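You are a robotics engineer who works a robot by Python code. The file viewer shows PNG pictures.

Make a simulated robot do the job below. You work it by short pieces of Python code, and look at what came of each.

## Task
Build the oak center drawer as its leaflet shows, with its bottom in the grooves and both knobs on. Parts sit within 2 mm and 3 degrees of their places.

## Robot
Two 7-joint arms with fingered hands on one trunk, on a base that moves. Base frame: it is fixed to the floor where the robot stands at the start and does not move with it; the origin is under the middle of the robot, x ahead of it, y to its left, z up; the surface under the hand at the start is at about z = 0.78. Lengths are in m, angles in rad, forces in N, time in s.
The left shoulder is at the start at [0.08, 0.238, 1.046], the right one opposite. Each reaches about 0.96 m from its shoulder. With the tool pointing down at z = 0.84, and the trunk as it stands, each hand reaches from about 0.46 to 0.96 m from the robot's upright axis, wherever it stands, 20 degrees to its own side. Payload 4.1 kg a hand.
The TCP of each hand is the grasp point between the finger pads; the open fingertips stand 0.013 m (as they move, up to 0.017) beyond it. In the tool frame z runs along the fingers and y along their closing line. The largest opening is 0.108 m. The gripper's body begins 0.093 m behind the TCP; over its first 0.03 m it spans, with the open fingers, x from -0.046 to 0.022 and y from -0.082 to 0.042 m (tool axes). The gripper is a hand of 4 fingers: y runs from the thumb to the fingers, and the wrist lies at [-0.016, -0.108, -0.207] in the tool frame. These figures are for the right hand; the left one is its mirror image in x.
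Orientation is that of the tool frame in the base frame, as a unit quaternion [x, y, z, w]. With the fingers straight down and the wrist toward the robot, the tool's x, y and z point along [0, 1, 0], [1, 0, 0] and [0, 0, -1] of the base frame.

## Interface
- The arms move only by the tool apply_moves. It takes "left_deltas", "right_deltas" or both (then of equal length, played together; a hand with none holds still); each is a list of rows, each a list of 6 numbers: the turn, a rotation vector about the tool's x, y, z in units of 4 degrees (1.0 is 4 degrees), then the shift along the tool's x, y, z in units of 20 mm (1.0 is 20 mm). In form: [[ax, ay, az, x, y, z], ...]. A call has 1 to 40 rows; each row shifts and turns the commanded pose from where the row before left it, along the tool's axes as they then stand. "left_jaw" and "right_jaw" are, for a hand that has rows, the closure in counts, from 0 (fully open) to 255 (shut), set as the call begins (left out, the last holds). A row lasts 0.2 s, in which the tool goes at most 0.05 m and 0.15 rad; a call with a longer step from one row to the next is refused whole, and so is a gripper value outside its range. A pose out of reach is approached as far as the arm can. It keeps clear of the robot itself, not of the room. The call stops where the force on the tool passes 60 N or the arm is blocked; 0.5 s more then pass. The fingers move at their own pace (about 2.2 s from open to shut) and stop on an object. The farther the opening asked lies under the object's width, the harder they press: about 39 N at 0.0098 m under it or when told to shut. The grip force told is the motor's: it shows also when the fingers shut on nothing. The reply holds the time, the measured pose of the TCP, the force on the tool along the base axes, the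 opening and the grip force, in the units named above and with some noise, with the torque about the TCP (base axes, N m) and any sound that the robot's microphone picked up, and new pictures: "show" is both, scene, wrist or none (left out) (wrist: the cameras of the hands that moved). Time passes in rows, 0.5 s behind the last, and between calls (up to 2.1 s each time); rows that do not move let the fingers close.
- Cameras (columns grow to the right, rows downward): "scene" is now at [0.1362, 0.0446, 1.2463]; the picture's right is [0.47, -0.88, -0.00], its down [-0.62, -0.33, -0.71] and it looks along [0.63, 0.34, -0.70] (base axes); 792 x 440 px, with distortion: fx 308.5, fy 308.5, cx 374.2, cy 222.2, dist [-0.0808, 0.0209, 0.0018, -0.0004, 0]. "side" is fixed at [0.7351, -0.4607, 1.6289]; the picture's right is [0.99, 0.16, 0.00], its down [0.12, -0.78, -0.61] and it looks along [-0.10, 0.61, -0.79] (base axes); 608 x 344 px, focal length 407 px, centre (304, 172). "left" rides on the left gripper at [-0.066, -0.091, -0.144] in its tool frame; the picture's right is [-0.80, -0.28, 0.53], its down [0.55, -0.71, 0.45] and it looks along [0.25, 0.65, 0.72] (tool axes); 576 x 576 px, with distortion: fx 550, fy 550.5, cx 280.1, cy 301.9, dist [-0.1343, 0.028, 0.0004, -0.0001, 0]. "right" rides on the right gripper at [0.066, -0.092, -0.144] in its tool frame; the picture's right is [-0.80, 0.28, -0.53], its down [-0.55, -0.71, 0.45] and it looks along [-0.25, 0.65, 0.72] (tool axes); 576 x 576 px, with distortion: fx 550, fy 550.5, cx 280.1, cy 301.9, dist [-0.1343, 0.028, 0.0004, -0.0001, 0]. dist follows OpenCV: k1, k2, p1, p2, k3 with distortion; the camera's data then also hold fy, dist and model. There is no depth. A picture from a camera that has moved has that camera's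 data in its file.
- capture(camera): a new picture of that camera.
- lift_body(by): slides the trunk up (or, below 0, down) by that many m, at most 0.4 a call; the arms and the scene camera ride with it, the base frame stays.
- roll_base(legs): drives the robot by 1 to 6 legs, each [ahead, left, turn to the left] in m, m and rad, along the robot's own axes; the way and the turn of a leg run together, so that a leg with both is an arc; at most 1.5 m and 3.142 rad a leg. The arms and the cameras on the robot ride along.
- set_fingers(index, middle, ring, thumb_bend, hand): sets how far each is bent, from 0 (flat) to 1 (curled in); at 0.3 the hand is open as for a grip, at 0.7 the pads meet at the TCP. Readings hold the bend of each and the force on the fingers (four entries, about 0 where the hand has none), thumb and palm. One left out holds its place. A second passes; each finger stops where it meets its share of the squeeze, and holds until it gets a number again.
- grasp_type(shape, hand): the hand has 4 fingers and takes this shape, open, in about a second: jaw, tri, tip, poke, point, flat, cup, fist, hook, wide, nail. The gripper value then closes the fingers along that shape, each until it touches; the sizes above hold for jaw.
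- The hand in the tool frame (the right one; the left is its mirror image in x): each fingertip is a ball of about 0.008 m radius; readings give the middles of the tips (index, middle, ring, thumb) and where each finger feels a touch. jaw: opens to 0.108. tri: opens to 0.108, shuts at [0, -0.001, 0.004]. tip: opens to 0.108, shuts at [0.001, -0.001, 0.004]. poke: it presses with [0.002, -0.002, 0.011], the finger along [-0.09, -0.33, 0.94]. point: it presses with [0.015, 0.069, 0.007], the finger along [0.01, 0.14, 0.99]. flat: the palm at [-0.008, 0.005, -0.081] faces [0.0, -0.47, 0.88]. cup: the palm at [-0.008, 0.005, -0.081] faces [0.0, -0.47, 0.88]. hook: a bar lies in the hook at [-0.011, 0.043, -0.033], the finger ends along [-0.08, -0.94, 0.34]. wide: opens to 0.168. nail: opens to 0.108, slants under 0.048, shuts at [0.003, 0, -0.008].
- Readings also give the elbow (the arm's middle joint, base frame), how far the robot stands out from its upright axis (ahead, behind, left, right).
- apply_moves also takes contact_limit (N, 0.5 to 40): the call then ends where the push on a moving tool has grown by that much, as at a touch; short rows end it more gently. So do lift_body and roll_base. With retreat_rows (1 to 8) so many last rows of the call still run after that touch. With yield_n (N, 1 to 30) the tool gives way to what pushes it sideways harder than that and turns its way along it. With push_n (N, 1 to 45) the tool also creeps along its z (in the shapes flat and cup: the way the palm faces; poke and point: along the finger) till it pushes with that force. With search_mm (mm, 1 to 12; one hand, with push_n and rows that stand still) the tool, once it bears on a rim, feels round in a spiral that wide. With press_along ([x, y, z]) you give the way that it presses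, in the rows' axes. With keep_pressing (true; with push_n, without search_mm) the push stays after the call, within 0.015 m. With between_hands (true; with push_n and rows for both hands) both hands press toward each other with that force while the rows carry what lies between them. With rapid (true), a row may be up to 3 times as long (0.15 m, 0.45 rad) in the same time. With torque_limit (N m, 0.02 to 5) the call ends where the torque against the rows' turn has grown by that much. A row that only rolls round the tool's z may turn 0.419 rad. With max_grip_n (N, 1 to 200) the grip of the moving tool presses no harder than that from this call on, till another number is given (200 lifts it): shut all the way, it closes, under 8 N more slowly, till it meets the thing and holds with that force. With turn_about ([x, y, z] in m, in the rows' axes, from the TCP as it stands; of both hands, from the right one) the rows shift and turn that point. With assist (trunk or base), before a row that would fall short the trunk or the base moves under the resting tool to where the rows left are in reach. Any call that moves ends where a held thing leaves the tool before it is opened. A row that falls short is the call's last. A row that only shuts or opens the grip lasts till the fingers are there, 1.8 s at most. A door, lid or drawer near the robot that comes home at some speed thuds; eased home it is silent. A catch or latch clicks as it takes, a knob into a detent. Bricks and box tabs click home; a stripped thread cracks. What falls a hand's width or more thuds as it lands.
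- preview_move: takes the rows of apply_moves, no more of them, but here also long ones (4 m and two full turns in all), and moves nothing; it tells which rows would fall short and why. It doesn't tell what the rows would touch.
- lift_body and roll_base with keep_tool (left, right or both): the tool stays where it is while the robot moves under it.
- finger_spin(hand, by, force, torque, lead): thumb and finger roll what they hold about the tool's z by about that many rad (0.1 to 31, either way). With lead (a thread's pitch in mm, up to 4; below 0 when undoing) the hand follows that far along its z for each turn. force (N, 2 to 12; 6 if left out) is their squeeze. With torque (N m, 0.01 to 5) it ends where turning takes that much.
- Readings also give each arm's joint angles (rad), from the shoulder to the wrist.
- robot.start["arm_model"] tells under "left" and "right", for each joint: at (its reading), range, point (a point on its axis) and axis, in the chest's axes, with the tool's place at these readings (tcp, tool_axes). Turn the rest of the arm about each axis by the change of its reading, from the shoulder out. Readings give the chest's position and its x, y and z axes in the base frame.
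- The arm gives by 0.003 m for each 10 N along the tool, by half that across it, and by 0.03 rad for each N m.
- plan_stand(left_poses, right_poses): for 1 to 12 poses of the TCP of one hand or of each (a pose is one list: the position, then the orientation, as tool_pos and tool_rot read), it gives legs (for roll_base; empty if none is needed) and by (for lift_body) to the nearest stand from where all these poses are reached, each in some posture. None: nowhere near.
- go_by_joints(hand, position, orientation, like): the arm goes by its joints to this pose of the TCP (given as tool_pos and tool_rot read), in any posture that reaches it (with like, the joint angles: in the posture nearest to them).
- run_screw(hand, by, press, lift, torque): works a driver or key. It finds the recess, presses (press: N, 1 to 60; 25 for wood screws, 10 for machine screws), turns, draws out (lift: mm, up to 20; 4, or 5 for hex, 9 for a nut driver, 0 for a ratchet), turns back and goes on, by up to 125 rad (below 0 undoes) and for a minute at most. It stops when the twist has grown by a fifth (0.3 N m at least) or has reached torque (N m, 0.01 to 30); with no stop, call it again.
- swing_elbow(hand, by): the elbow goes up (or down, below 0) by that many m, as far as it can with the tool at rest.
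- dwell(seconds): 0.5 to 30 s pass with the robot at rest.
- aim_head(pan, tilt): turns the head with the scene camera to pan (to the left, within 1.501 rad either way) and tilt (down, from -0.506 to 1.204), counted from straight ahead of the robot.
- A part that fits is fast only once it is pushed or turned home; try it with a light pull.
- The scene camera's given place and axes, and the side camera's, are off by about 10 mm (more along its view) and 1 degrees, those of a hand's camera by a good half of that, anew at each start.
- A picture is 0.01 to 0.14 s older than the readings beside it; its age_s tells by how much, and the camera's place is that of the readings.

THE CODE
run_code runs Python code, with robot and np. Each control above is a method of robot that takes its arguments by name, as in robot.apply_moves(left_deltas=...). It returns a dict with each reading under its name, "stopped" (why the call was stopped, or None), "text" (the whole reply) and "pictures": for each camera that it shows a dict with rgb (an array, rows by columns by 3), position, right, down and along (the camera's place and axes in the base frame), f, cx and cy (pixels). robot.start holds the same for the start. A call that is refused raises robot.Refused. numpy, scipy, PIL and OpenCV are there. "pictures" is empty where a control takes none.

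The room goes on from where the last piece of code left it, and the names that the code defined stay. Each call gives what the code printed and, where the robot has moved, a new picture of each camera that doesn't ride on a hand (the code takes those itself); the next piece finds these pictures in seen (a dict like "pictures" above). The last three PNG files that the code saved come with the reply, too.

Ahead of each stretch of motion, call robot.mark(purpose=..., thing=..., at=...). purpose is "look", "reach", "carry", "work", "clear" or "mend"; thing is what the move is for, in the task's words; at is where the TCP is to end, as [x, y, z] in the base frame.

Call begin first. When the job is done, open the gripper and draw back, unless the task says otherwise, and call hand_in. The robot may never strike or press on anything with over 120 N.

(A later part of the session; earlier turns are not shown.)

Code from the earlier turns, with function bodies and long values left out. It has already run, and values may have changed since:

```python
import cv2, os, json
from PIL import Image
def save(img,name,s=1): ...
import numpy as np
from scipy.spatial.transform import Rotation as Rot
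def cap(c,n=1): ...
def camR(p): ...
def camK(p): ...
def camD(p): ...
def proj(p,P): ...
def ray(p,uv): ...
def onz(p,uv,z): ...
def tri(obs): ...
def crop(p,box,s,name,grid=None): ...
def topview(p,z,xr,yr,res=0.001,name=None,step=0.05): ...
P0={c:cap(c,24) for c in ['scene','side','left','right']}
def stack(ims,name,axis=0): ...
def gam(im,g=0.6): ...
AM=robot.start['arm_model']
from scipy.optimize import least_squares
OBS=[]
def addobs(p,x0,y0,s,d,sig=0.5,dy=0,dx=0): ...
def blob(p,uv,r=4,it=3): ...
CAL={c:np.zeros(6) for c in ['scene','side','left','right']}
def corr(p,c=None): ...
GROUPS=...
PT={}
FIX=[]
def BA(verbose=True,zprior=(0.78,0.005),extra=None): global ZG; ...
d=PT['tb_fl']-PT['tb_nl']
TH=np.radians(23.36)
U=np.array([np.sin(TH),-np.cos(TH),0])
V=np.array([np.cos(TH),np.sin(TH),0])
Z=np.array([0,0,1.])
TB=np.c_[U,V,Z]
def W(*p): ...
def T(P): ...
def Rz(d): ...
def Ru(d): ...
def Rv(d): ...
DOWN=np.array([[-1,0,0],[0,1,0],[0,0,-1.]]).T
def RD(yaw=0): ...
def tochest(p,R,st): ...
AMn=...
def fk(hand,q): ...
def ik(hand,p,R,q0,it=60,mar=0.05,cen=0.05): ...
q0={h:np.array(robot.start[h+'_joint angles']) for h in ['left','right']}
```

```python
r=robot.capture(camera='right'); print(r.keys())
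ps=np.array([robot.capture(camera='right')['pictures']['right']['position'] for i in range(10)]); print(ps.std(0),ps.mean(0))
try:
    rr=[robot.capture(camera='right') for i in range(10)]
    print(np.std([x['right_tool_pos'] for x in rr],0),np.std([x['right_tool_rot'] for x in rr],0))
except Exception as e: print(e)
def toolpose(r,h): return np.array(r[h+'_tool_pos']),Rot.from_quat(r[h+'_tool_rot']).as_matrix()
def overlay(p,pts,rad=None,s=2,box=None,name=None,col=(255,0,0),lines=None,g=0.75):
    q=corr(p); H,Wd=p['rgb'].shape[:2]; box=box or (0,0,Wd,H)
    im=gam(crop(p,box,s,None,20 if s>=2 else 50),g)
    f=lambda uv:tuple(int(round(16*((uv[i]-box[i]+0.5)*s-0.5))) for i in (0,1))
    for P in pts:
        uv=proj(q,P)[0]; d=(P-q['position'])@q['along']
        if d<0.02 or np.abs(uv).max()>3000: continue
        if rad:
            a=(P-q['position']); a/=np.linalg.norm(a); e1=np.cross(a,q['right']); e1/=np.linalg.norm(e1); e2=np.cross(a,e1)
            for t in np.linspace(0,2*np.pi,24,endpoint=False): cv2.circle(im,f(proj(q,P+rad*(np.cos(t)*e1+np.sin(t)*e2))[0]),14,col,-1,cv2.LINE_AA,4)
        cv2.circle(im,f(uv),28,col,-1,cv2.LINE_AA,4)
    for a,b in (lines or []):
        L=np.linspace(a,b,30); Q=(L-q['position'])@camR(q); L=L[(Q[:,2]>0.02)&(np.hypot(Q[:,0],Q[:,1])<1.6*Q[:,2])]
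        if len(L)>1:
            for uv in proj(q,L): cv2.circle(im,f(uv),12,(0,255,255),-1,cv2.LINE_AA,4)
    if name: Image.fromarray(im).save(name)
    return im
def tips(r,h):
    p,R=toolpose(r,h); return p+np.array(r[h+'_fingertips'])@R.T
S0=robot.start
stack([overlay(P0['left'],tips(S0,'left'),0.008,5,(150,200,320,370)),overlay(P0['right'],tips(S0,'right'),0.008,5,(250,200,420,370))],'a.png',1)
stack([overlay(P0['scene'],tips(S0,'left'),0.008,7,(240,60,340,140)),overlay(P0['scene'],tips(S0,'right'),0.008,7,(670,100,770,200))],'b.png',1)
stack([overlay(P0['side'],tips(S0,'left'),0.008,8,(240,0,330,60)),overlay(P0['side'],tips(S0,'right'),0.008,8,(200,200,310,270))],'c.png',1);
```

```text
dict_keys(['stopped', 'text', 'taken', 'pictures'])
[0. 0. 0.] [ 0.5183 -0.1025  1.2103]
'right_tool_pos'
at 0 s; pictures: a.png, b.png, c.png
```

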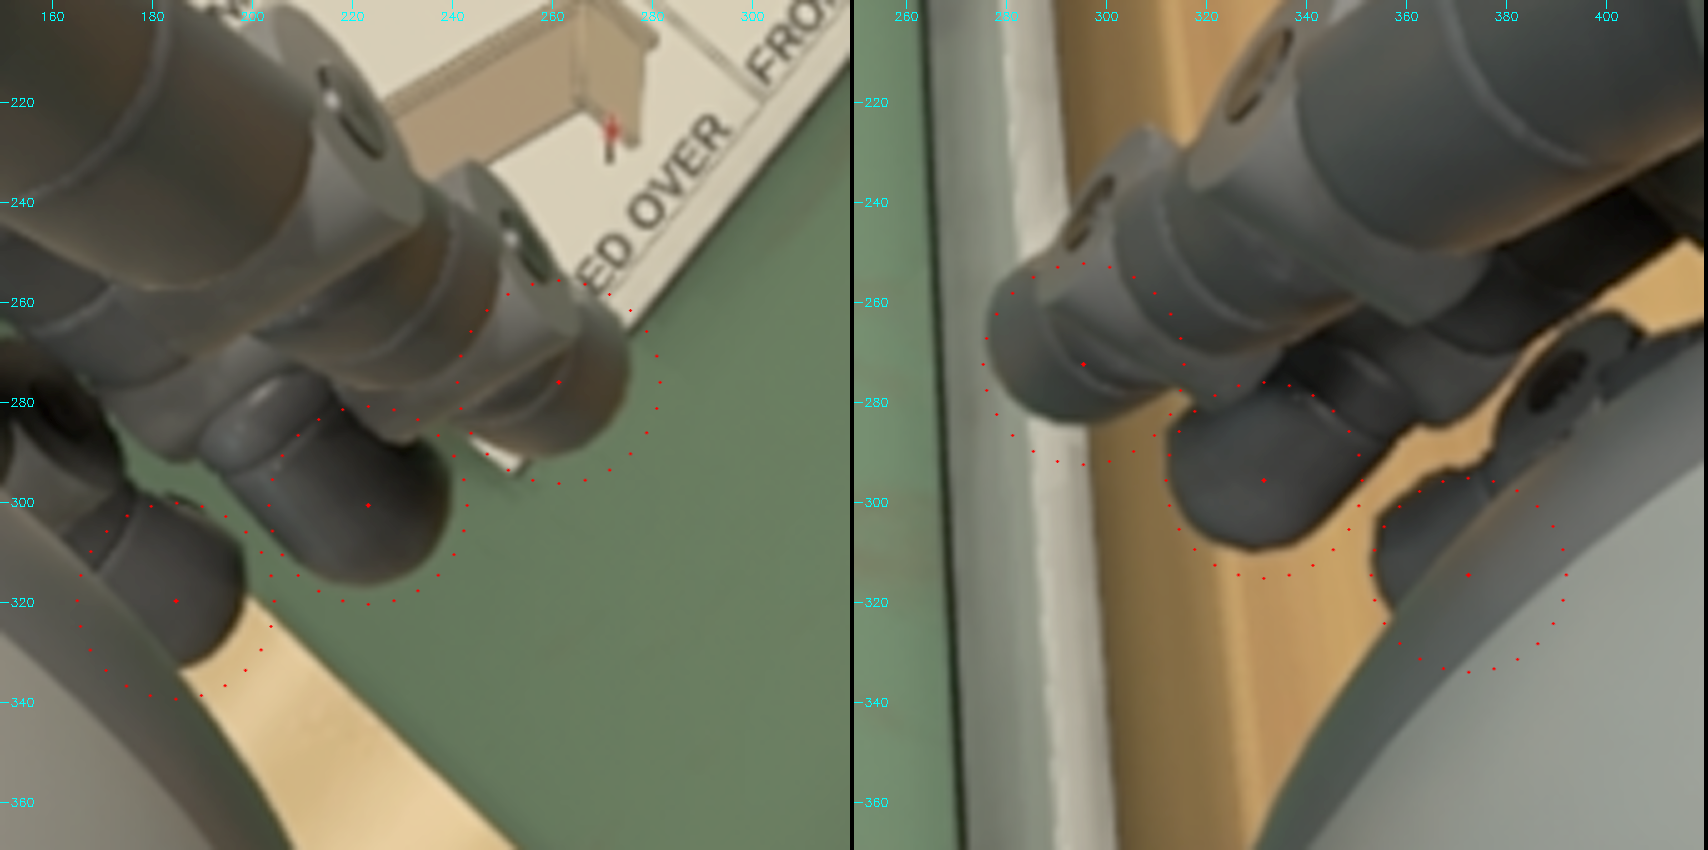

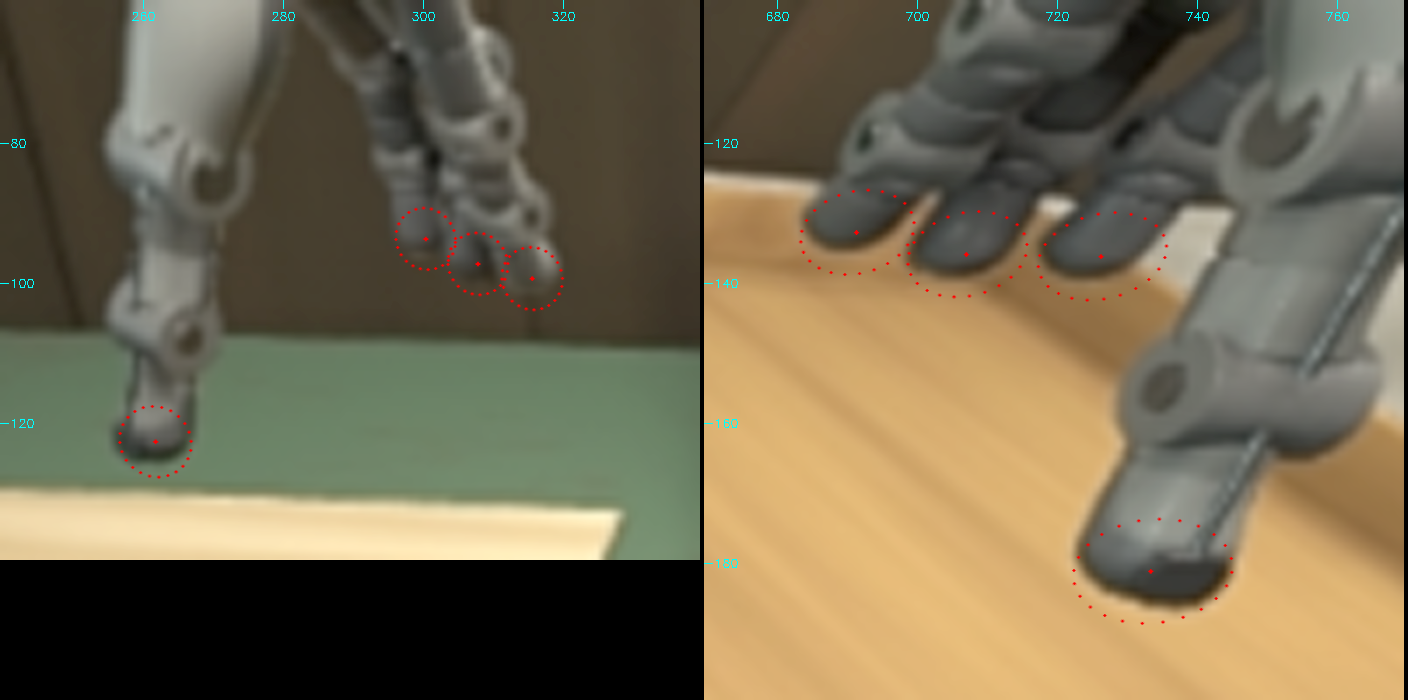

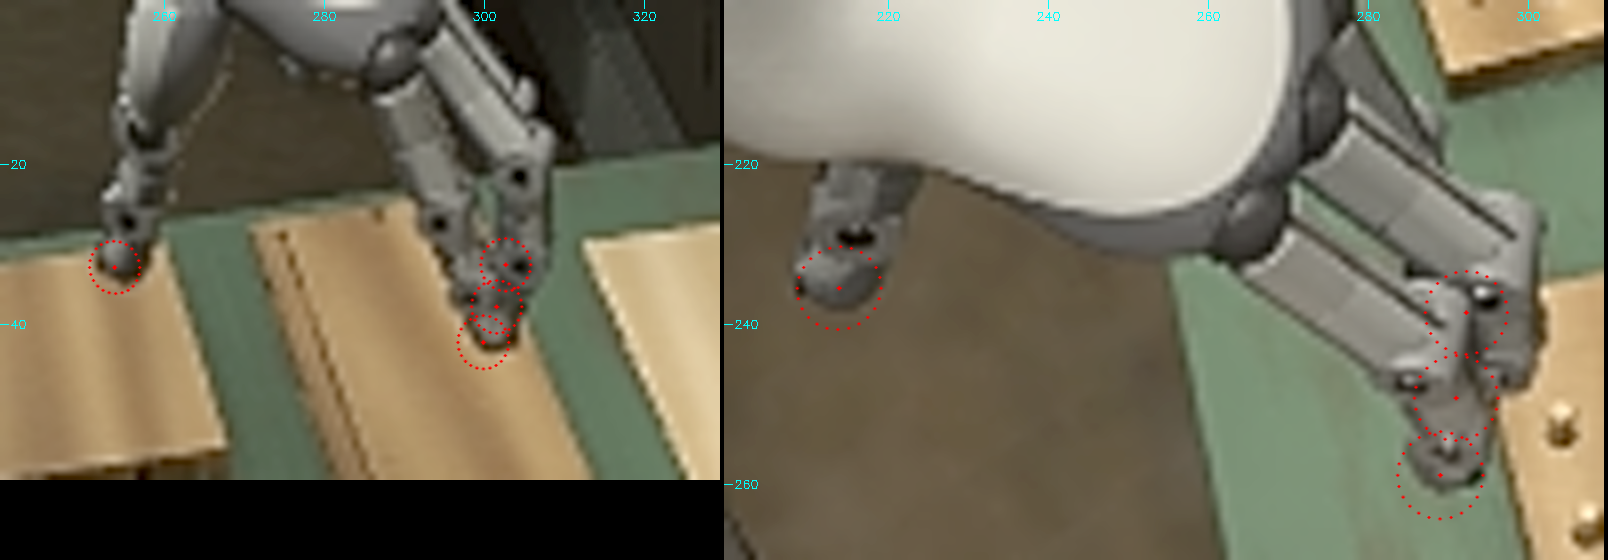

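```python
from scipy.spatial.transform import Slerp
from scipy.ndimage import gaussian_filter1d
LAST=robot.start; LOG=[]
def cur(h,r=None):
    p,R=toolpose(r or LAST,h); return T(p),TB.T@R
CMD={h:cur(h) for h in ['left','right']}
def ang(Ra,Rb): return np.linalg.norm(Rot.from_matrix(Ra.T@Rb).as_rotvec())
def dense(start,wps,v,w,blend):
    P=[np.array(start[0],float)];Rs=[start[1]]
    for wp in wps:
        p,R=wp if isinstance(wp,tuple) and len(wp)==2 else (wp,None)
        P.append(P[-1] if p is None else np.array(p,float)); Rs.append(Rs[-1] if R is None else R)
    s=[0]
    for i in range(1,len(P)): s.append(s[-1]+max(np.linalg.norm(P[i]-P[i-1])/v,ang(Rs[i-1],Rs[i])/w,1e-4))
    s=np.array(s); n=400; t=np.linspace(0,s[-1],n)
    PP=np.array([np.interp(t,s,np.array(P)[:,k]) for k in range(3)]).T
    Q=Slerp(s,Rot.from_matrix(np.array(Rs)))(t).as_quat()
    for i in range(1,n):
        if Q[i]@Q[i-1]<0: Q[i]*=-1
    if len(P)>2 and blend>0:
        sg=min(blend/s[-1]*n,n/8); X=np.c_[PP,Q]; m=int(4*sg)+2
        Xe=np.r_[2*X[0]-X[m:0:-1],X,2*X[-1]-X[-2:-m-2:-1]]
        X=gaussian_filter1d(Xe,sg,axis=0)[m:m+n]; PP=X[:,:3]; Q=X[:,3:]
    return PP,Rot.from_quat(Q),s[-1]
def sample(PP,RR,N,ease=2.0):
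    k=np.arange(N)+0.5; wgt=np.minimum(1,np.minimum(k,N-k)/ease) if ease else np.ones(N); f=np.r_[0,np.cumsum(wgt)]/wgt.sum()*(len(PP)-1)
    ii=np.arange(len(PP)); f=np.clip(f,0,len(PP)-1)
    return np.array([np.interp(f,ii,PP[:,k]) for k in range(3)]).T,Slerp(ii,RR)(f).as_matrix()
def torows(P,R):
    return [list(map(float,np.r_[Rot.from_matrix(R[i].T@R[i+1]).as_rotvec()/np.radians(4),R[i].T@(P[i+1]-P[i])/0.02])) for i in range(len(P)-1)]
def plan(left=None,right=None,v=0.04,w=0.13,blend=0.8,ease=2.0,n=None,start=None):
    D={h:dense((start or CMD)[h],wp,v,w,blend) for h,wp in (('left',left),('right',right)) if wp is not None}
    N=n or max(int(np.ceil(d[2]+(ease if d[2]>1 else 0))) for d in D.values())
    return {h:sample(d[0],d[1],max(N,1),ease) for h,d in D.items()}
def show(r,hs=('left','right'),fing=False):
    if r.get('stopped'): print('STOPPED:',r['stopped'])
    for h in hs:
        p,R=cur(h,r); e=np.degrees(Rot.from_matrix(R@CMD[h][1].T).as_rotvec())
        print(h,'p',p,'d(mm)',((p-CMD[h][0])*1000).round(1),'dR',e.round(1),'F',T(r[h+'_ft_force']).round(1),'M',T(r[h+'_ft_torque']).round(2),'w',r[h+'_grip_width'],'g',r[h+'_grasp_force'])
        if fing: print('   ff',r[h+'_finger forces'],'tips',np.array(r[h+'_fingertips']).round(4).tolist(),'bend',r[h+'_bend'])
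    known=tuple(k+':' for k in robot.start if k!='text')
    ex=[l for l in r['text'].split('\n') if l and not l.startswith(known)]
    if ex: print('  |',' | '.join(ex))
def took(r,resync=()):
    global LAST; LAST=r; LOG.append({k:v for k,v in r.items() if k!='pictures'})
    for h in resync: CMD[h]=cur(h)
    return r
def go(left=None,right=None,v=0.04,w=0.13,blend=0.8,ease=2.0,n=None,hold=0,quiet=False,fing=False,**kw):
    pl=plan(left,right,v,w,blend,ease,n); rows={h:torows(*pl[h])+[[0.]*6]*hold for h in pl}; N=len(next(iter(rows.values())))
    for a in range(0,N,40):
        r=took(robot.apply_moves(**{h+'_deltas':rows[h][a:a+40] for h in rows},**kw))
        if r['stopped']: break
    for h in pl: CMD[h]=(pl[h][0][-1],pl[h][1][-1])
    if not quiet or r['stopped']: show(r,list(pl),fing)
    if r['stopped'] or 'push_n' in kw or 'yield_n' in kw:
        for h in pl: CMD[h]=cur(h)
    return r
def prev(left=None,right=None,**kw):
    pl=plan(left,right,**kw); N=len(next(iter(pl.values()))[0])-1
    if N>40: pl=plan(left,right,**{**kw,'n':40})
    r=robot.preview_move(**{h+'_deltas':torows(*pl[h]) for h in pl}); print(N,'rows:',r['text']); return r
def mark(purpose,thing,at): robot.mark(purpose=purpose,thing=thing,at=[float(x) for x in W(at)])
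def quat(R): return [float(x) for x in Rot.from_matrix(TB@R).as_quat()]
def HS(h,tilt=90):  # handshake pose: from DOWN rolled about v so that the fingers point inward
    return Rv(-tilt if h=='left' else tilt)@DOWN
print(HS('left')[:,2],HS('right')[:,2])
def chain(h,poses,st,q,pr=True):
    prevp=None
    for nm,pos,R in poses:
        if prevp is not None:
            PP,RR,_=dense(prevp,[(pos,R)],0.04,0.13,0); Ps,Rs=sample(PP,RR,15,0)
        else: Ps,Rs=[pos],[R]
        emax=0
        for a,b in zip(Ps,Rs):
            p,Rc,Cb=tochest(a,b,st); q,e=ik(h,p,Rc,q,60 if prevp else 200); emax=max(emax,e)
        el=Cb@(fk(h,q)[2][3]+[0.005,0,0])+[st[0],st[1],st[3]]
        if pr: print('  %-12s'%nm,q.round(2),'err %.4f %.4f'%(e,emax),'elbow',el.round(2))
        prevp=(np.array(pos,float),R)
    return q
seqR=[('knob',(0.28,0.68,0.80),RD(0)),('knobL',(-0.095,0.76,0.80),RD(30)),('driver',(0.387,0.878,0.95),RD(0)),('drv up',(0.387,0.878,1.05),RD(0)),('screw',(0.42,0.62,0.97),RD(0)),('holeR',(0.095,0.76,0.99),RD(30)),('holeL',(-0.095,0.76,0.99),RD(70)),('dowel',(0.3,0.6,0.82),RD(0)),('dowR',(0.162,0.76,0.84),RD(20)),('b90',(-0.1,0.65,0.9),RD(90)),('B',(-0.3,0.605,0.79),RD(180)),('b90',(-0.1,0.65,0.95),RD(90)),('HS',(0.162,0.76,0.92),HS('right')),('top',(0.162,0.76,1.0),RD(0)),('topL',(-0.162,0.76,1.0),RD(40)),('bscrew',(-0.162,0.76,1.17),RD(40))]
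for st in [(-0.05,0.10,0,1.2)]:
  for nm,q in [('flipped',q0['right']),('mirror',q0['left'])]:
    print(nm,st); chain('right',seqR,st,q)
seqL=[('front',(0.012,0.637,0.793),RD(3)),('knobs',(0,0.76,0.82),RD(0)),('a90',(-0.4,0.62,0.9),RD(-90)),('A',(-0.478,0.605,0.79),RD(-180)),('a90',(-0.4,0.62,0.95),RD(-90)),('HS',(-0.162,0.76,0.92),HS('left')),('bot',(-0.4,0.9,0.79),RD(0)),('bot2',(-0.5,0.9,0.79),RD(0)),('back',(-0.39,0.745,0.79),RD(0))]
print('left'); chain('left',seqL,(-0.05,0.10,0,1.2),q0['left']);
```

```text
[ 1.  0. -0.] [-1.  0. -0.]
flipped (-0.05, 0.1, 0, 1.2)
  knob         [ 0.57  1.19 -0.79  1.84 -2.38  0.96 -2.27] err 0.0000 0.0000 elbow [0.52 0.34 1.09]
  knobL        [ 1.34  0.5  -1.54  1.34 -2.17  0.75 -2.26] err 0.0000 0.0000 elbow [0.25 0.56 1.15]
  driver       [ 1.22  1.17 -1.3   1.04 -1.57  0.77 -2.95] err 0.0075 0.0075 elbow [0.47 0.45 1.21]
  drv up       [ 1.33  1.22 -1.23  1.05 -1.57  0.95 -2.95] err 0.0121 0.0121 elbow [0.47 0.44 1.25]
  screw        [ 1.06  1.84 -1.35  1.92 -1.71  0.61 -2.63] err 0.0001 0.0121 elbow [0.56 0.23 1.31]
  holeR        [ 1.48  1.08 -1.47  1.65 -1.71  0.79 -2.67] err 0.0001 0.0001 elbow [0.43 0.49 1.27]
  holeL        [ 1.58  0.76 -1.59  1.39 -1.32  0.66 -2.95] err 0.1591 0.1591 elbow [0.32 0.55 1.27]
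  dowel        [ 0.97  1.48 -1.41  2.11 -2.5   0.81 -1.82] err 0.0001 0.1591 elbow [0.54 0.34 1.22]
  dowR         [ 1.27  1.06 -1.55  1.6  -2.04  0.63 -2.4 ] err 0.0000 0.0001 elbow [0.44 0.48 1.2 ]
  b90          [ 2.09  0.33 -2.37  1.59 -2.52 -0.38 -1.81] err 0.0001 0.1005 elbow [0.12 0.53 1.39]
  B            [ 1.68 -0.35 -2.52  0.28 -2.81 -1.55 -2.38] err 0.1389 0.1389 elbow [-0.05  0.49  1.16]
  b90          [ 2.19  0.37 -2.37  1.62 -2.55 -0.44 -1.73] err 0.0001 0.1389 elbow [0.12 0.51 1.43]
  HS           [ 1.17  1.06 -1.89  1.25 -2.09 -0.94 -1.07] err 0.0000 0.0001 elbow [0.45 0.46 1.16]
  top          [ 1.94  1.06 -2.08  1.74 -1.83  0.71 -1.89] err 0.0001 0.0068 elbow [0.39 0.47 1.39]
  topL         [ 1.73  0.52 -1.61  1.33 -1.63  0.76 -2.57] err 0.0001 0.0001 elbow [0.22 0.57 1.3 ]
  bscrew       [ 1.83  0.57 -1.34  1.24 -1.51  1.07 -2.73] err 0.0001 0.0001 elbow [0.22 0.55 1.35]
mirror (-0.05, 0.1, 0, 1.2)
  knob         [ 0.26  0.91 -0.58  2.06  0.42 -1.21  0.88] err 0.0000 0.0000 elbow [0.48 0.29 0.97]
  knobL        [ 0.83  0.35 -1.05  1.6   0.46 -1.17  0.77] err 0.0000 0.0000 elbow [0.25 0.48 0.97]
  driver       [ 0.9   1.04 -0.77  1.43  1.   -1.08  0.54] err 0.0000 0.0000 elbow [0.47 0.43 1.12]
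  drv up       [ 1.07  1.13 -0.81  1.45  1.14 -1.18  0.53] err 0.0000 0.0000 elbow [0.48 0.44 1.18]
  screw        [ 0.34  1.83 -0.72  2.26  0.91 -0.68  1.07] err 0.0000 0.0000 elbow [0.56 0.21 1.29]
  holeR        [ 1.05  0.96 -0.97  2.02  0.99 -1.19  0.74] err 0.0000 0.0000 elbow [0.44 0.47 1.14]
  holeL        [ 1.29  0.62 -1.09  1.69  1.38 -1.05  0.08] err 0.0000 0.0000 elbow [0.3  0.55 1.16]
  dowel        [ 0.3   1.34 -0.92  2.29  0.32 -1.01  1.31] err 0.0000 0.0000 elbow [0.55 0.26 1.1 ]
  dowR         [ 0.78  0.96 -1.05  1.91  0.67 -1.    0.85] err 0.0000 0.0000 elbow [0.46 0.42 1.06]
  b90          [ 1.16  0.65 -1.21  1.92  1.39 -0.95 -0.14] err 0.0000 0.0000 elbow [0.33 0.53 1.11]
  B            [ 1.48 -0.35 -1.18  0.2   1.79 -1.69 -2.21] err 0.0285 0.0691 elbow [-0.06  0.48  1.13]
  b90          [ 1.24  0.68 -1.17  1.96  1.47 -0.99 -0.1 ] err 0.0000 0.0285 elbow [0.33 0.54 1.15]
  HS           [ 0.3   0.69 -0.19  1.61  2.07 -0.69  0.3 ] err 0.0000 0.0000 elbow [0.42 0.31 0.93]
  top          [ 1.01  1.02 -0.96  2.09  0.81 -1.44  1.22] err 0.0000 0.0000 elbow [0.45 0.46 1.14]
  topL         [ 1.38  0.48 -1.23  1.71  0.97 -1.16  0.88] err 0.0000 0.0000 elbow [0.24 0.57 1.17]
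  bscrew       [ 1.68  0.55 -1.14  1.66  1.3  -1.25  0.82] err 0.0000 0.0000 elbow [0.23 0.57 1.3 ]
left
  front        [ 0.96  0.35 -1.47  1.89  0.32 -1.66  1.78] err 0.0001 0.0001 elbow [-0.34  0.51  1.  ]
  knobs        [ 1.06  0.37 -1.35  1.62  0.46 -1.4   1.54] err 0.0000 0.0000 elbow [-0.33  0.53  1.04]
  a90          [ 0.99  1.47 -1.18  1.93  2.15 -0.96 -1.15] err 0.0000 0.0000 elbow [-0.64  0.34  1.23]
  A            [ 1.01  1.14 -1.37  1.6   1.83 -1.68 -2.5 ] err 0.0000 0.0000 elbow [-0.58  0.43  1.15]
  a90          [ 0.92  1.5  -0.97  1.96  2.15 -1.08 -1.07] err 0.0000 0.0000 elbow [-0.64  0.33  1.23]
  HS           [ 0.39  0.7  -0.47  1.72  2.   -0.38  0.4 ] err 0.0000 0.0000 elbow [-0.51  0.34  0.94]
  bot          [ 0.87  0.81 -1.03  1.22  0.79 -0.81  0.74] err 0.0000 0.0000 elbow [-0.5   0.47  1.06]
  bot2         [ 0.85  0.86 -0.94  1.06  0.99 -0.74  0.43] err 0.0000 0.0000 elbow [-0.52  0.46  1.06]
  back         [ 0.5   1.01 -0.85  1.84  0.51 -1.02  0.99] err 0.0000 0.0000 elbow [-0.59  0.35  1.03]
at 0 s; pictures: none, as the robot has not moved
```

```python
def base_now():
    x,y,hd=LAST['robot x, y, heading']; C=np.array(LAST['chest axes']); hd=np.arctan2(C[0,1],C[0,0])
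    c=np.array(LAST['chest position'])-0.005*C[0]
    return c[0],c[1],hd
def leg_to(u0,v0,hd=0):
    x,y,h=base_now(); tg=W(u0,v0,0); th=TH+np.radians(hd)-h
    d=Rz(-np.degrees(h))[:2,:2]@(tg[:2]-[x,y])
    Vm=np.eye(2) if abs(th)<1e-4 else np.array([[np.sin(th),-(1-np.cos(th))],[1-np.cos(th),np.sin(th)]])/th
    a=np.linalg.solve(Vm,d); return [float(a[0]),float(a[1]),float(th)]
mark('reach','knob',(0.118,0.74,1.21))
r=took(robot.lift_body(by=0.15),['left','right']); show(r)
P1={c:cap(c,8) for c in ['scene','left','right']}; S1=r
r=took(robot.roll_base(legs=[leg_to(-0.05,0.10)]),['left','right']); show(r)
r=took(robot.aim_head(pan=0.0,tilt=0.80),['left','right']); show(r); S2=r
print(r['text']); print(T([*base_now()[:2],0]),np.degrees(base_now()[2]))
P2={c:cap(c,8) for c in ['scene','left','right','side']}
allp=lambda:[PT[n] for n in PT]
stack([overlay(P1['left'],allp(),s=1.5),overlay(P1['right'],allp(),s=1.5)],'a.png',1)
stack([overlay(P2['left'],allp(),s=1.5),overlay(P2['right'],allp(),s=1.5)],'b.png',1)
overlay(P2['scene'],allp(),s=2.5,box=(60,60,700,340),name='c.png');
```

```text
left p [-0.1803  0.6518  1.1648] d(mm) [0. 0. 0.] dR [0. 0. 0.] F [0.  0.3 0.3] M [ 0.01 -0.01 -0.01] w 0.1076 g 0.0
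right p [0.3961 0.4946 1.2141] d(mm) [0. 0. 0.] dR [0. 0. 0.] F [-0.4 -0.2 -0.3] M [ 0.01 -0.   -0.04] w 0.1078 g 0.0
left p [-0.471   0.6248  1.1679] d(mm) [0. 0. 0.] dR [0. 0. 0.] F [-0.1 -0.1  0.7] M [ 0.04 -0.02 -0.02] w 0.1076 g 0.1
right p [0.1218 0.7101 1.2146] d(mm) [0. 0. 0.] dR [0. 0. 0.] F [ 1.  -1.   0.6] M [ 0.03  0.03 -0.02] w 0.1078 g 0.1
left p [-0.4712  0.625   1.1676] d(mm) [0. 0. 0.] dR [0. 0. 0.] F [-0.4  1.5  0.8] M [-0.01 -0.05  0.02] w 0.1076 g 0.0
right p [0.1217 0.7103 1.2145] d(mm) [0. 0. 0.] dR [0. 0. 0.] F [-0.  -0.1 -0.6] M [-0.01 -0.03 -0.01] w 0.1078 g 0.1
t: 6.0
left_tool_pos: [0.3869, 0.6804, 1.1676]
left_tool_rot: [0.549, 0.836, -0.001, 0.0]
left_ft_force: [1.2, 1.0, 0.8]
left_ft_torque: [-0.05, -0.01, 0.02]
left_grip_width: 0.1076
left_grasp_force: 0.0
left_shape: jaw
left_bend: [0.3, 0.3, 0.3, 0.3]
left_finger forces: [0.1, 0.0, 0.1, 0.1, 0.0, 0.0]
left_fingertips: [[-0.0089, 0.0607, 0.0043], [0.0102, 0.0618, 0.0042], [0.0276, 0.0619, 0.0004], [0.0082, -0.0623, 0.0019]]
left_joint angles: [0.492, 1.503, 0.072, 2.253, 1.41, -1.569, 0.81]
left_elbow: [-0.012, 0.7136, 1.2]
right_tool_pos: [0.7003, 0.1699, 1.2145]
right_tool_rot: [0.55, 0.835, -0.001, 0.001]
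right_ft_force: [-0.1, 0.0, -0.6]
right_ft_torque: [-0.03, 0.0, -0.01]
right_grip_width: 0.1078
right_grasp_force: 0.1
right_shape: jaw
right_bend: [0.3, 0.3, 0.3, 0.3]
right_finger forces: [0.0, 0.0, 0.0, 0.1, 0.0, 0.1]
right_fingertips: [[0.0087, 0.0604, 0.0041], [-0.0096, 0.0617, 0.0042], [-0.0279, 0.0621, -0.0003], [-0.0065, -0.0615, 0.0025]]
right_joint angles: [1.496, 1.047, -0.738, 1.744, -1.88, 1.737, -2.224]
right_elbow: [0.6167, -0.1885, 1.2861]
trunk travel left (down, up): [-0.699, 0.241]
robot x, y, heading: [0.0745, 0.0831, 0.408]
stands out: [0.692, 0.289, 0.689, 0.547]
chest position: [0.0765, 0.0871, 1.1926]
chest axes: [[0.9181, 0.3964, -0.0036], [-0.3964, 0.9181, -0.0009], [0.0029, 0.0022, 1.0]]
head pan, tilt: [0.002, 0.801]
[-0.0496  0.0998  0.    ] 23.352815312199144
at 6 s; pictures: scene, side, a.png, b.png, c.png
```

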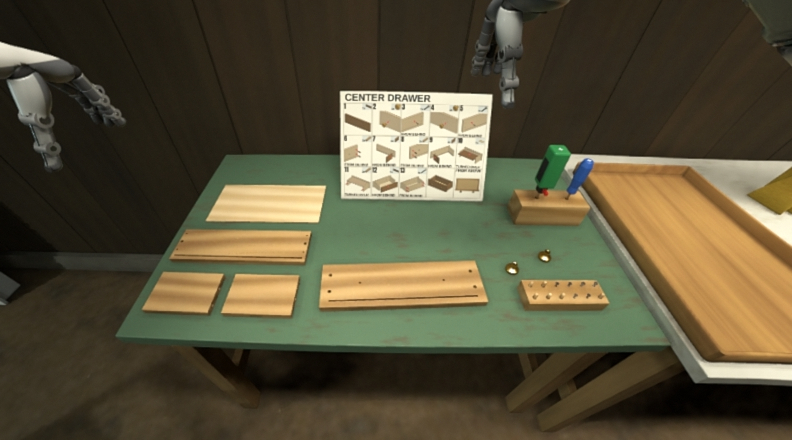

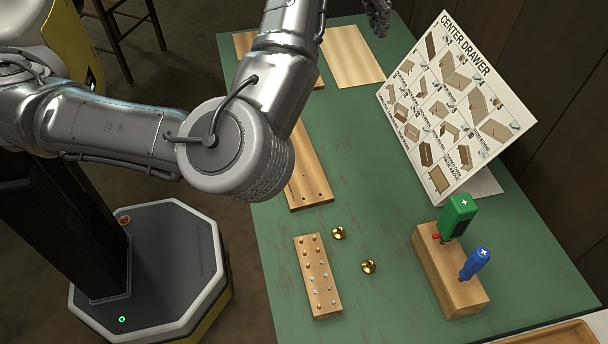

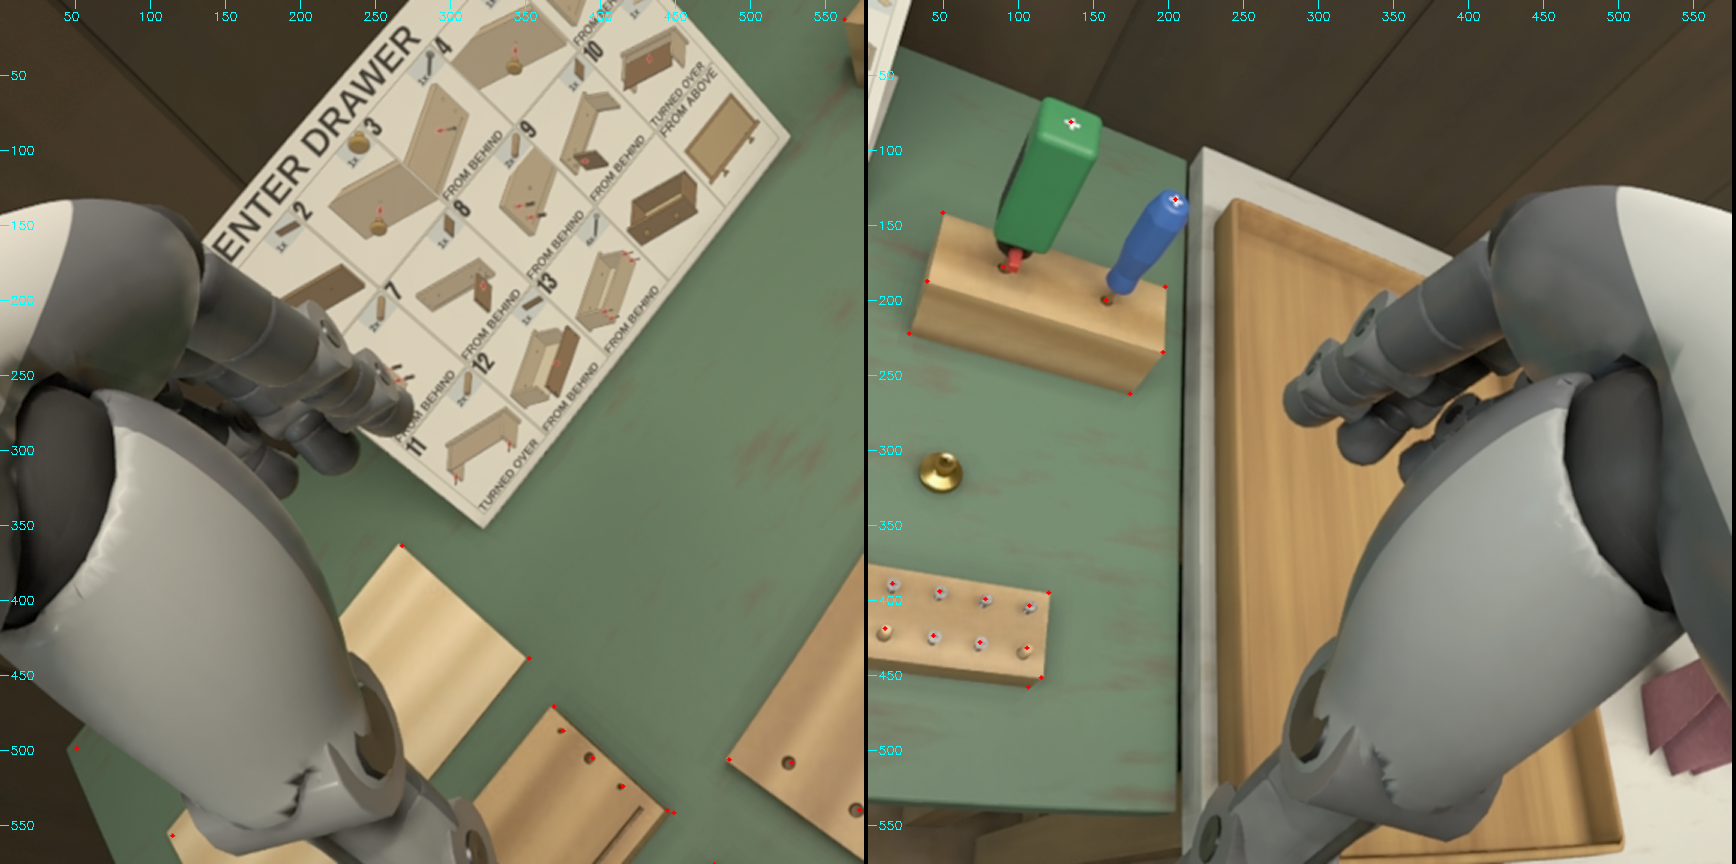

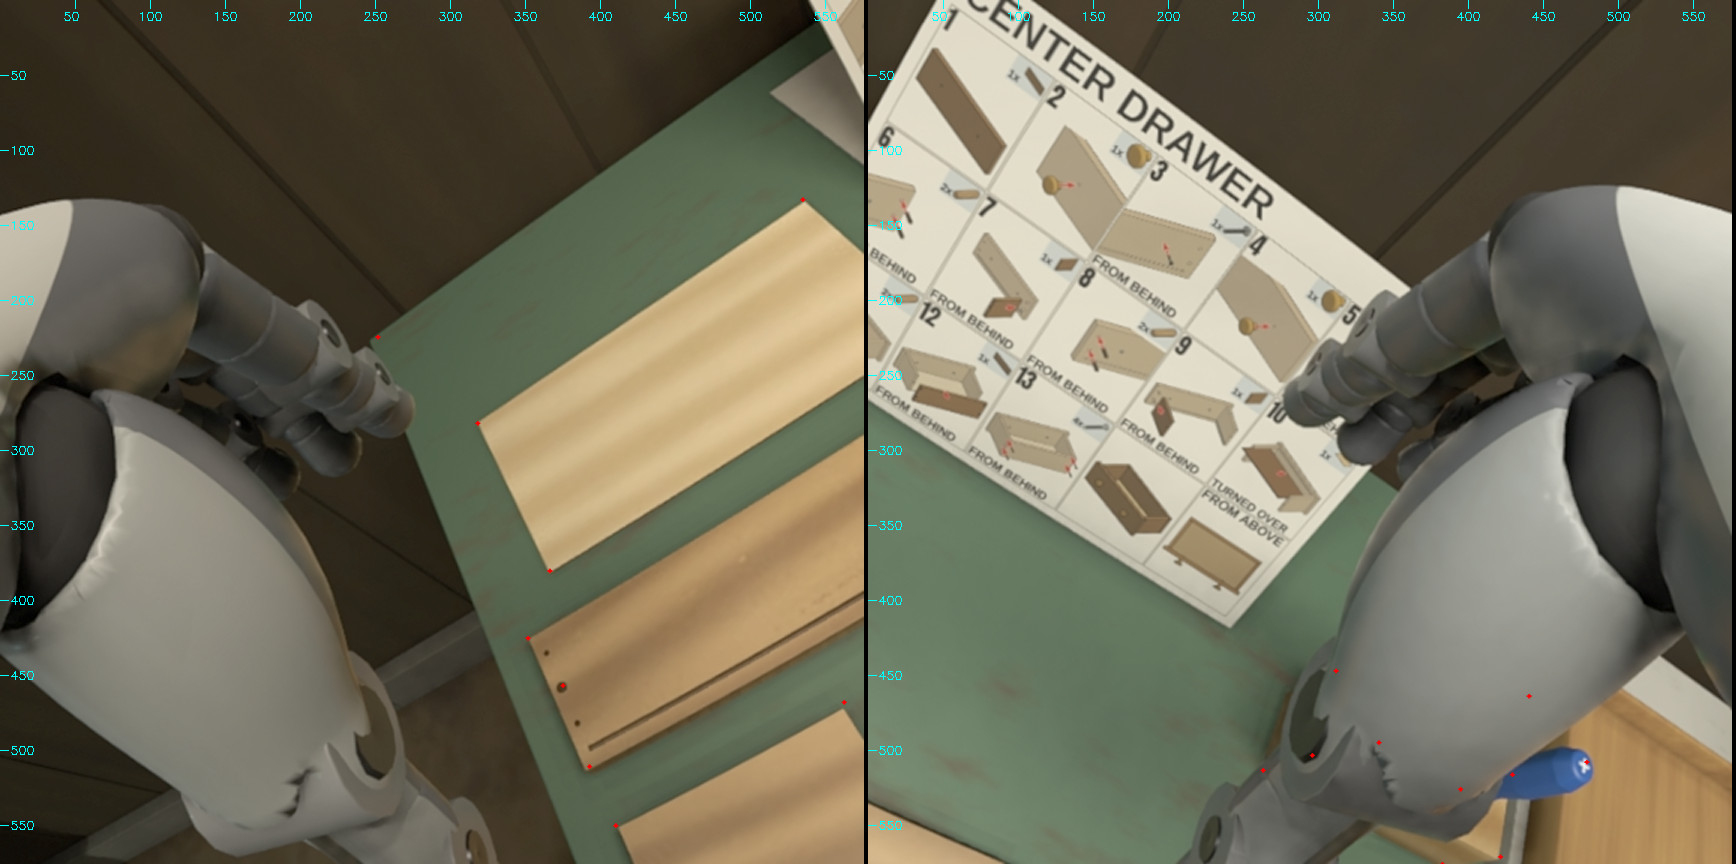

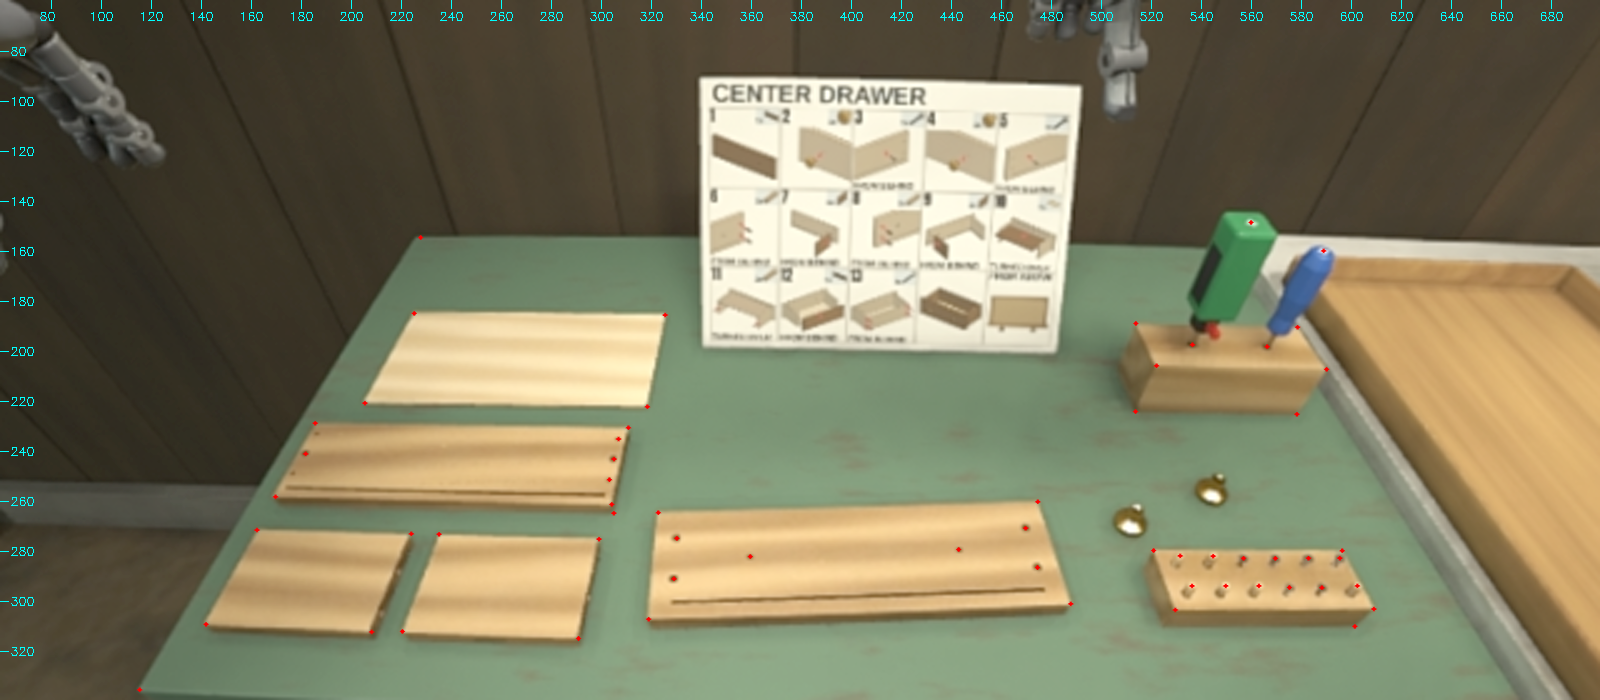

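```python
for S,P in ((S0,P0),(S1,P1),(S2,P2)):
    for h in ['left','right']:
        p,R=toolpose(S,h); print(h,(P[h]['position']-p)@R,Rot.from_matrix(R.T@camR(P[h])).as_rotvec(degrees=True))
from scipy.ndimage import map_coordinates
def edgepts(p,A,B,t0=0.0,t1=1.0,n=20,sr=3.0,q=None):
    q=q or corr(p); img=p['rgb'].astype(np.float32); H,Wd=img.shape[:2]
    ts=np.linspace(t0,t1,n); L=A+(B-A)*ts[:,None]; uv=proj(q,L); d=proj(q,L+(B-A)*1e-3)-uv; d/=np.linalg.norm(d,axis=1,keepdims=True); nr=np.c_[-d[:,1],d[:,0]]
    o=np.arange(-sr-1,sr+1.01,0.25); out=[]
    for i in range(n):
        if not(3<uv[i,0]<Wd-4 and 3<uv[i,1]<H-4): continue
        S=uv[i]+o[:,None,None]*nr[i]+np.array([-1,0,1.])[None,:,None]*d[i]
        pr=np.stack([map_coordinates(img[:,:,c],[S[...,1],S[...,0]],order=1,mode='nearest').mean(1) for c in range(3)],1)
        g=np.linalg.norm(gaussian_filter1d(pr,2.5,axis=0,order=1,mode='nearest'),axis=1)[4:-4]; k=g.argmax()
        if k in(0,len(g)-1) or g[k]<1.0: continue
        off=o[4+k]+0.25*0.5*(g[k-1]-g[k+1])/(g[k-1]-2*g[k]+g[k+1]); out.append((ts[i],uv[i]+off*nr[i],off,g[k]))
    return out
def corner(p,n0,n1,n2,sr=3.0,L=0.045):
    q=corr(p); ls=[]; A=PT[n0]
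    for nb in (n1,n2):
        ln=np.linalg.norm(PT[nb]-A); e=edgepts(p,A,PT[nb],0.006/ln,min(L/ln,0.9),16,sr,q)
        if len(e)<9: return None
        X=np.array([x[1] for x in e]); vx,vy,x0,y0=cv2.fitLine(X.astype(np.float32),cv2.DIST_HUBER,0.3,0.01,0.01).ravel()
        if np.std((X-[x0,y0])@[-vy,vx])>0.45: return None
        ls.append((np.array([-vy,vx]),-vy*x0+vx*y0))
    return np.linalg.solve(np.array([l[0] for l in ls]),[l[1] for l in ls])
NB={'fl':('fr','nl'),'fr':('fl','nr'),'nl':('nr','fl'),'nr':('nl','fr')}
HOLER=dict(FL1=.004,FL2=.004,FR1=.004,FR2=.004,KL=.0025,KR=.0025,bk_dL=.004,bk_dR=.004,bk_sRf=.0022,bk_sRn=.0022,bk_sLf=.0022,bk_sLn=.0022)
def setobs(p,n,uv,sig):
    OBS[:]=[o for o in OBS if not(o[0] is p and o[1]==n)]; OBS.append((p,n,np.array(uv,float),sig))
def auto(p,names,sr=3.0):
    q=corr(p); got=[]
    for n in names:
        uv0=proj(q,PT[n])[0]; H,Wd=p['rgb'].shape[:2]
        if not(3<uv0[0]<Wd-4 and 3<uv0[1]<H-4): continue
        if n in HOLER:
            rp=HOLER[n]*p['f']/((PT[n]-q['position'])@q['along']); uv=blob(p,uv0,rp+2.0,4)
        else:
            pre,c=n.split('_'); uv=corner(p,n,pre+'_'+NB[c][0],pre+'_'+NB[c][1],sr)
        if uv is not None and np.all(np.isfinite(uv)) and np.linalg.norm(uv-uv0)<sr+2: setobs(p,n,uv,0.3); got.append(n+str((uv-uv0).round(1)))
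    print(p['name'],' '.join(got))
PT['bk_sLf']=W(-0.551,0.7785,0.7966); PT['bk_sLn']=W(-0.551,0.7246,0.7966); GROUPS['back']+=['bk_sLf','bk_sLn']
cs=lambda *pre:[a+'_'+b for a in pre for b in NB]
FH=['FL1','FL2','FR1','FR2','KL','KR']
auto(P2['scene'],FH+['bk_dL','bk_dR']+cs('fr','bk','A','B','bot','st','bl'),2)
auto(P0['scene'],FH+['bk_dL','bk_dR']+cs('fr','bk','A','B','bot','st','bl'),2)
auto(P1['scene'],FH+['bk_dL','bk_dR']+cs('fr','bk','A','B','bot','st','bl'),2)
auto(P0['side'],FH+['bk_dR']+cs('fr','B','bot')+['bk_nl','bk_nr','bk_fr','A_nl','A_nr','A_fr','st_nl','st_nr','st_fr','bl_fl','bl_fr','bl_nr'],1.5)
auto(P0['left'],['FL1','FL2','bk_dR','bk_sRf','bk_sRn','fr_fl','bk_fr','bot_nr'])
auto(P1['left'],['FL1','FL2','bk_dR','bk_sRf','bk_sRn','fr_fl','bk_fr','bot_nr','bot_fr'])
auto(P2['left'],['bk_dL','bk_sLf','bk_sLn','bk_fl','bk_nl','bot_nl','bot_fl','bot_fr','A_fl','A_fr'],5)
auto(P0['right'],['st_fl','st_nl','st_nr','bl_fr','bl_nr'])
auto(P1['right'],['st_fl','st_nl','st_nr','st_fr','bl_fr','bl_nr'])
OBS[:]=[o for o in OBS if o[1] not in('tb_nl','tb_fl')]; GROUPS['table']=['st_nl_b','st_nr_b','bl_nr_b','bk_nr_b']
BA();
```

```text
left [-0.0646 -0.0909 -0.1457] [ -34.1001  -48.0697 -141.4002]
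right [ 0.0655 -0.0912 -0.1463] [-34.4277  48.1032 141.212 ]
left [-0.0652 -0.0928 -0.1459] [ -34.163   -48.2088 -141.3506]
right [ 0.0652 -0.0926 -0.1442] [-34.549   48.0558 141.1826]
left [-0.066  -0.0918 -0.1433] [ -34.2062  -48.0839 -141.2994]
right [ 0.0672 -0.092  -0.1438] [-34.1938  48.0394 141.316 ]
scene FL1[-0.2 -0.2] FL2[-0.2 -0. ] FR1[0.2 0. ] FR2[-0.  -0.1] KL[-0.1  0.2] KR[0.2 0.1] bk_dL[-2.5 -0.2] bk_dR[3.7 0.8] fr_fl[-0.2 -0.2] fr_fr[-0.3 -0.1] fr_nl[-0.5 -0. ] fr_nr[0.1 0.3] bk_fl[ 0.4 -0. ] bk_fr[-0.4  0.2] bk_nl[-1.3  0.2] bk_nr[-0.3  0.2] A_fl[ 0.5 -0.1] A_fr[-0.8  0.3] A_nl[-0.8  0.1] A_nr[-1.3  0.1] B_fl[0.2 0.1] B_fr[-0.4 -0.5] B_nl[-0.1  0.4] B_nr[-0.6 -0.1] bot_fl[-0.1 -0.2] bot_fr[ 0.  -0.3] bot_nl[-0.7 -0.2] bot_nr[-0.4 -0.3] st_fl[0.1 0.5] st_nl[-0.5 -0.1] st_nr[-0.6  0.2] bl_fl[-0.3 -0.2] bl_nl[-0.1  0. ] bl_nr[ 0.2 -0.1]
scene FL1[-0.1 -0.1] FL2[-0.2 -0.6] FR1[-0.   0.2] FR2[-0.   0.1] KL[0.  0.1] KR[ 0.1 -0.4] fr_fl[-0.2  0.1] fr_fr[-0.2 -0.1] fr_nl[-0.5  0. ] fr_nr[-0.2 -0. ] bk_fl[ 1.1 -0.1] bk_fr[-0.4  0.4] bk_nl[-1.  0.] bk_nr[-0.1  0.3] A_fl[ 0.5 -0.2] A_fr[-0.5 -0. ] A_nl[-0.8  0.3] A_nr[-0.8 -0.1] B_fl[0.2 0.3] B_fr[-0.1 -0.3] B_nl[0.  0.3] B_nr[-0.2 -0.2] bot_fl[-0.1 -0.2] bot_fr[ 0.1 -0.3] bot_nl[-0.7 -0.1] bot_nr[-0.3 -0.5] st_fl[-0.5  0. ] st_fr[2.9 1. ] st_nl[-0.4  0.2] st_nr[2.7 0.5] bl_nl[-0.4 -0. ] bl_nr[0.3 0.2]
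scene FL1[-0.2  0.1] FL2[-0.  -0.2] FR1[-0.  0.] FR2[-0.1 -0.1] KL[-0.2  0.1] KR[0.1 0. ] bk_dL[-3.4 -2. ] bk_dR[3.8 0.8] fr_fl[-0.3 -0.1] fr_fr[-0.   0.1] fr_nl[-0.4  0.1] fr_nr[0.1 0.6] bk_fl[0.5 0. ] bk_fr[-0.2 -0. ] bk_nl[-1.1  0.1] bk_nr[-0.4  0.2] A_fl[0.3 0.1] A_fr[-0.6  0.1] A_nl[-0.8  0.2] A_nr[-0.9 -0.1] B_fl[0.1 0.2] B_fr[-0.3 -0.4] B_nl[-0.2  0.4] B_nr[-0.5 -0.1] bot_fl[-0.2 -0. ] bot_fr[-0.  -0.2] bot_nl[-0.7  0.1] bot_nr[-0.3 -0.4] st_fl[-0.2  0.3] st_nl[-0.3  0.1] st_nr[-0.2  0.1] bl_fl[-0.1 -0.2] bl_fr[ 0.2 -0. ] bl_nl[-0.3  0. ] bl_nr[0.1 0. ]
side FL1[0.1 0. ] FL2[0.1 0.1] FR1[0.2 0. ] FR2[ 0.1 -0. ] KL[-0.   0.1] KR[-0.1 -0. ] fr_fl[0. 0.] fr_fr[0.  0.1] fr_nl[-0.1 -0.2] fr_nr[-0.2 -0.1] B_fl[-0.2  0.3] B_fr[ 0.1 -0. ] B_nl[-0.4 -0.1] B_nr[-0.  -0.5] bot_fl[0.2 0.4] bot_fr[-0.2  0. ] bot_nl[-0.3 -0.1] bot_nr[-0.6 -0.3] bk_nr[-0.   0.2] bk_fr[0.  0.2] A_nl[-0.1 -0.1] A_nr[ 0.  -0.4] A_fr[-0.3 -0.2] st_nl[-0.3  0. ] st_nr[-0.4  0.2] st_fr[-0.2  0.4] bl_fl[ 0.2 -0.1] bl_fr[-0.   0.1] bl_nr[-0.1  0.1]
left FL1[-0.1 -0.2] FL2[-0.  -0.1] bk_dR[-0.3 -0.2] bk_sRf[0.1 0. ] bk_sRn[0.1 0.2] fr_fl[-0.2  0.1] bk_fr[ 0.1 -0. ] bot_nr[-0.5 -0.2]
left FL1[-2.2 -0.1] bk_dR[-2.3 -0.2] bk_sRf[-2.  0.] bk_sRn[-2.   0.3] fr_fl[-2.3  0.1] bk_fr[-2.1  0.1] bot_nr[-2. -0.] bot_fr[-2.3 -1.5]
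left bk_dL[-0.9  1.4] bk_sLf[-0.7  1.2] bk_sLn[-0.7  1.5] bot_nl[-0.4  1.2] bot_fl[-0.3 -0.4] bot_fr[1.2 1.2]
right st_fl[ 0.1 -0.1] st_nl[-0.7 -0.2] st_nr[-0.2  0.3] bl_fr[-0.4  0.1] bl_nr[-0.2  0.1]
right st_fl[0.9 0.7] st_nl[0.1 0.8] st_nr[0.8 0.9] bl_fr[0.8 0.6] bl_nr[1.  0.6]
cost 152.90366354929964 579
{'table': np.float64(0.7811), 'front': np.float64(0.7985), 'back': np.float64(0.7954), 'sides': np.float64(0.7958), 'bot': np.float64(0.7827), 'stand': np.float64(0.8506), 'block': np.float64(0.8117), 'dow': np.float64(0.8245), 'ws': np.float64(0.8203), 'ms': np.float64(0.8225)}
scene [ 0.7046 -0.1684 -0.6731] [2.9629 3.2752 9.4058]
side [-0.443   0.1947 -0.231 ] [0.5184 1.4577 3.1   ]
left [ 0.2031  0.5368 -0.2335] [-2.9164 -1.1498  5.5568]
right [-0.3631 -0.2165  0.0757] [4.8887 1.1976 4.6751]
res scene st_fr [-2.5677 -0.6172]
res scene st_nr [-2.5184 -0.284 ]
res scene bk_dL [1.4137 0.1723]
res scene bk_dR [-3.8735 -0.7596]
res scene bk_dL [2.4378 2.0099]
res scene bk_dR [-3.9996 -0.6957]
at 6 s; pictures: none, as the robot has not moved
```

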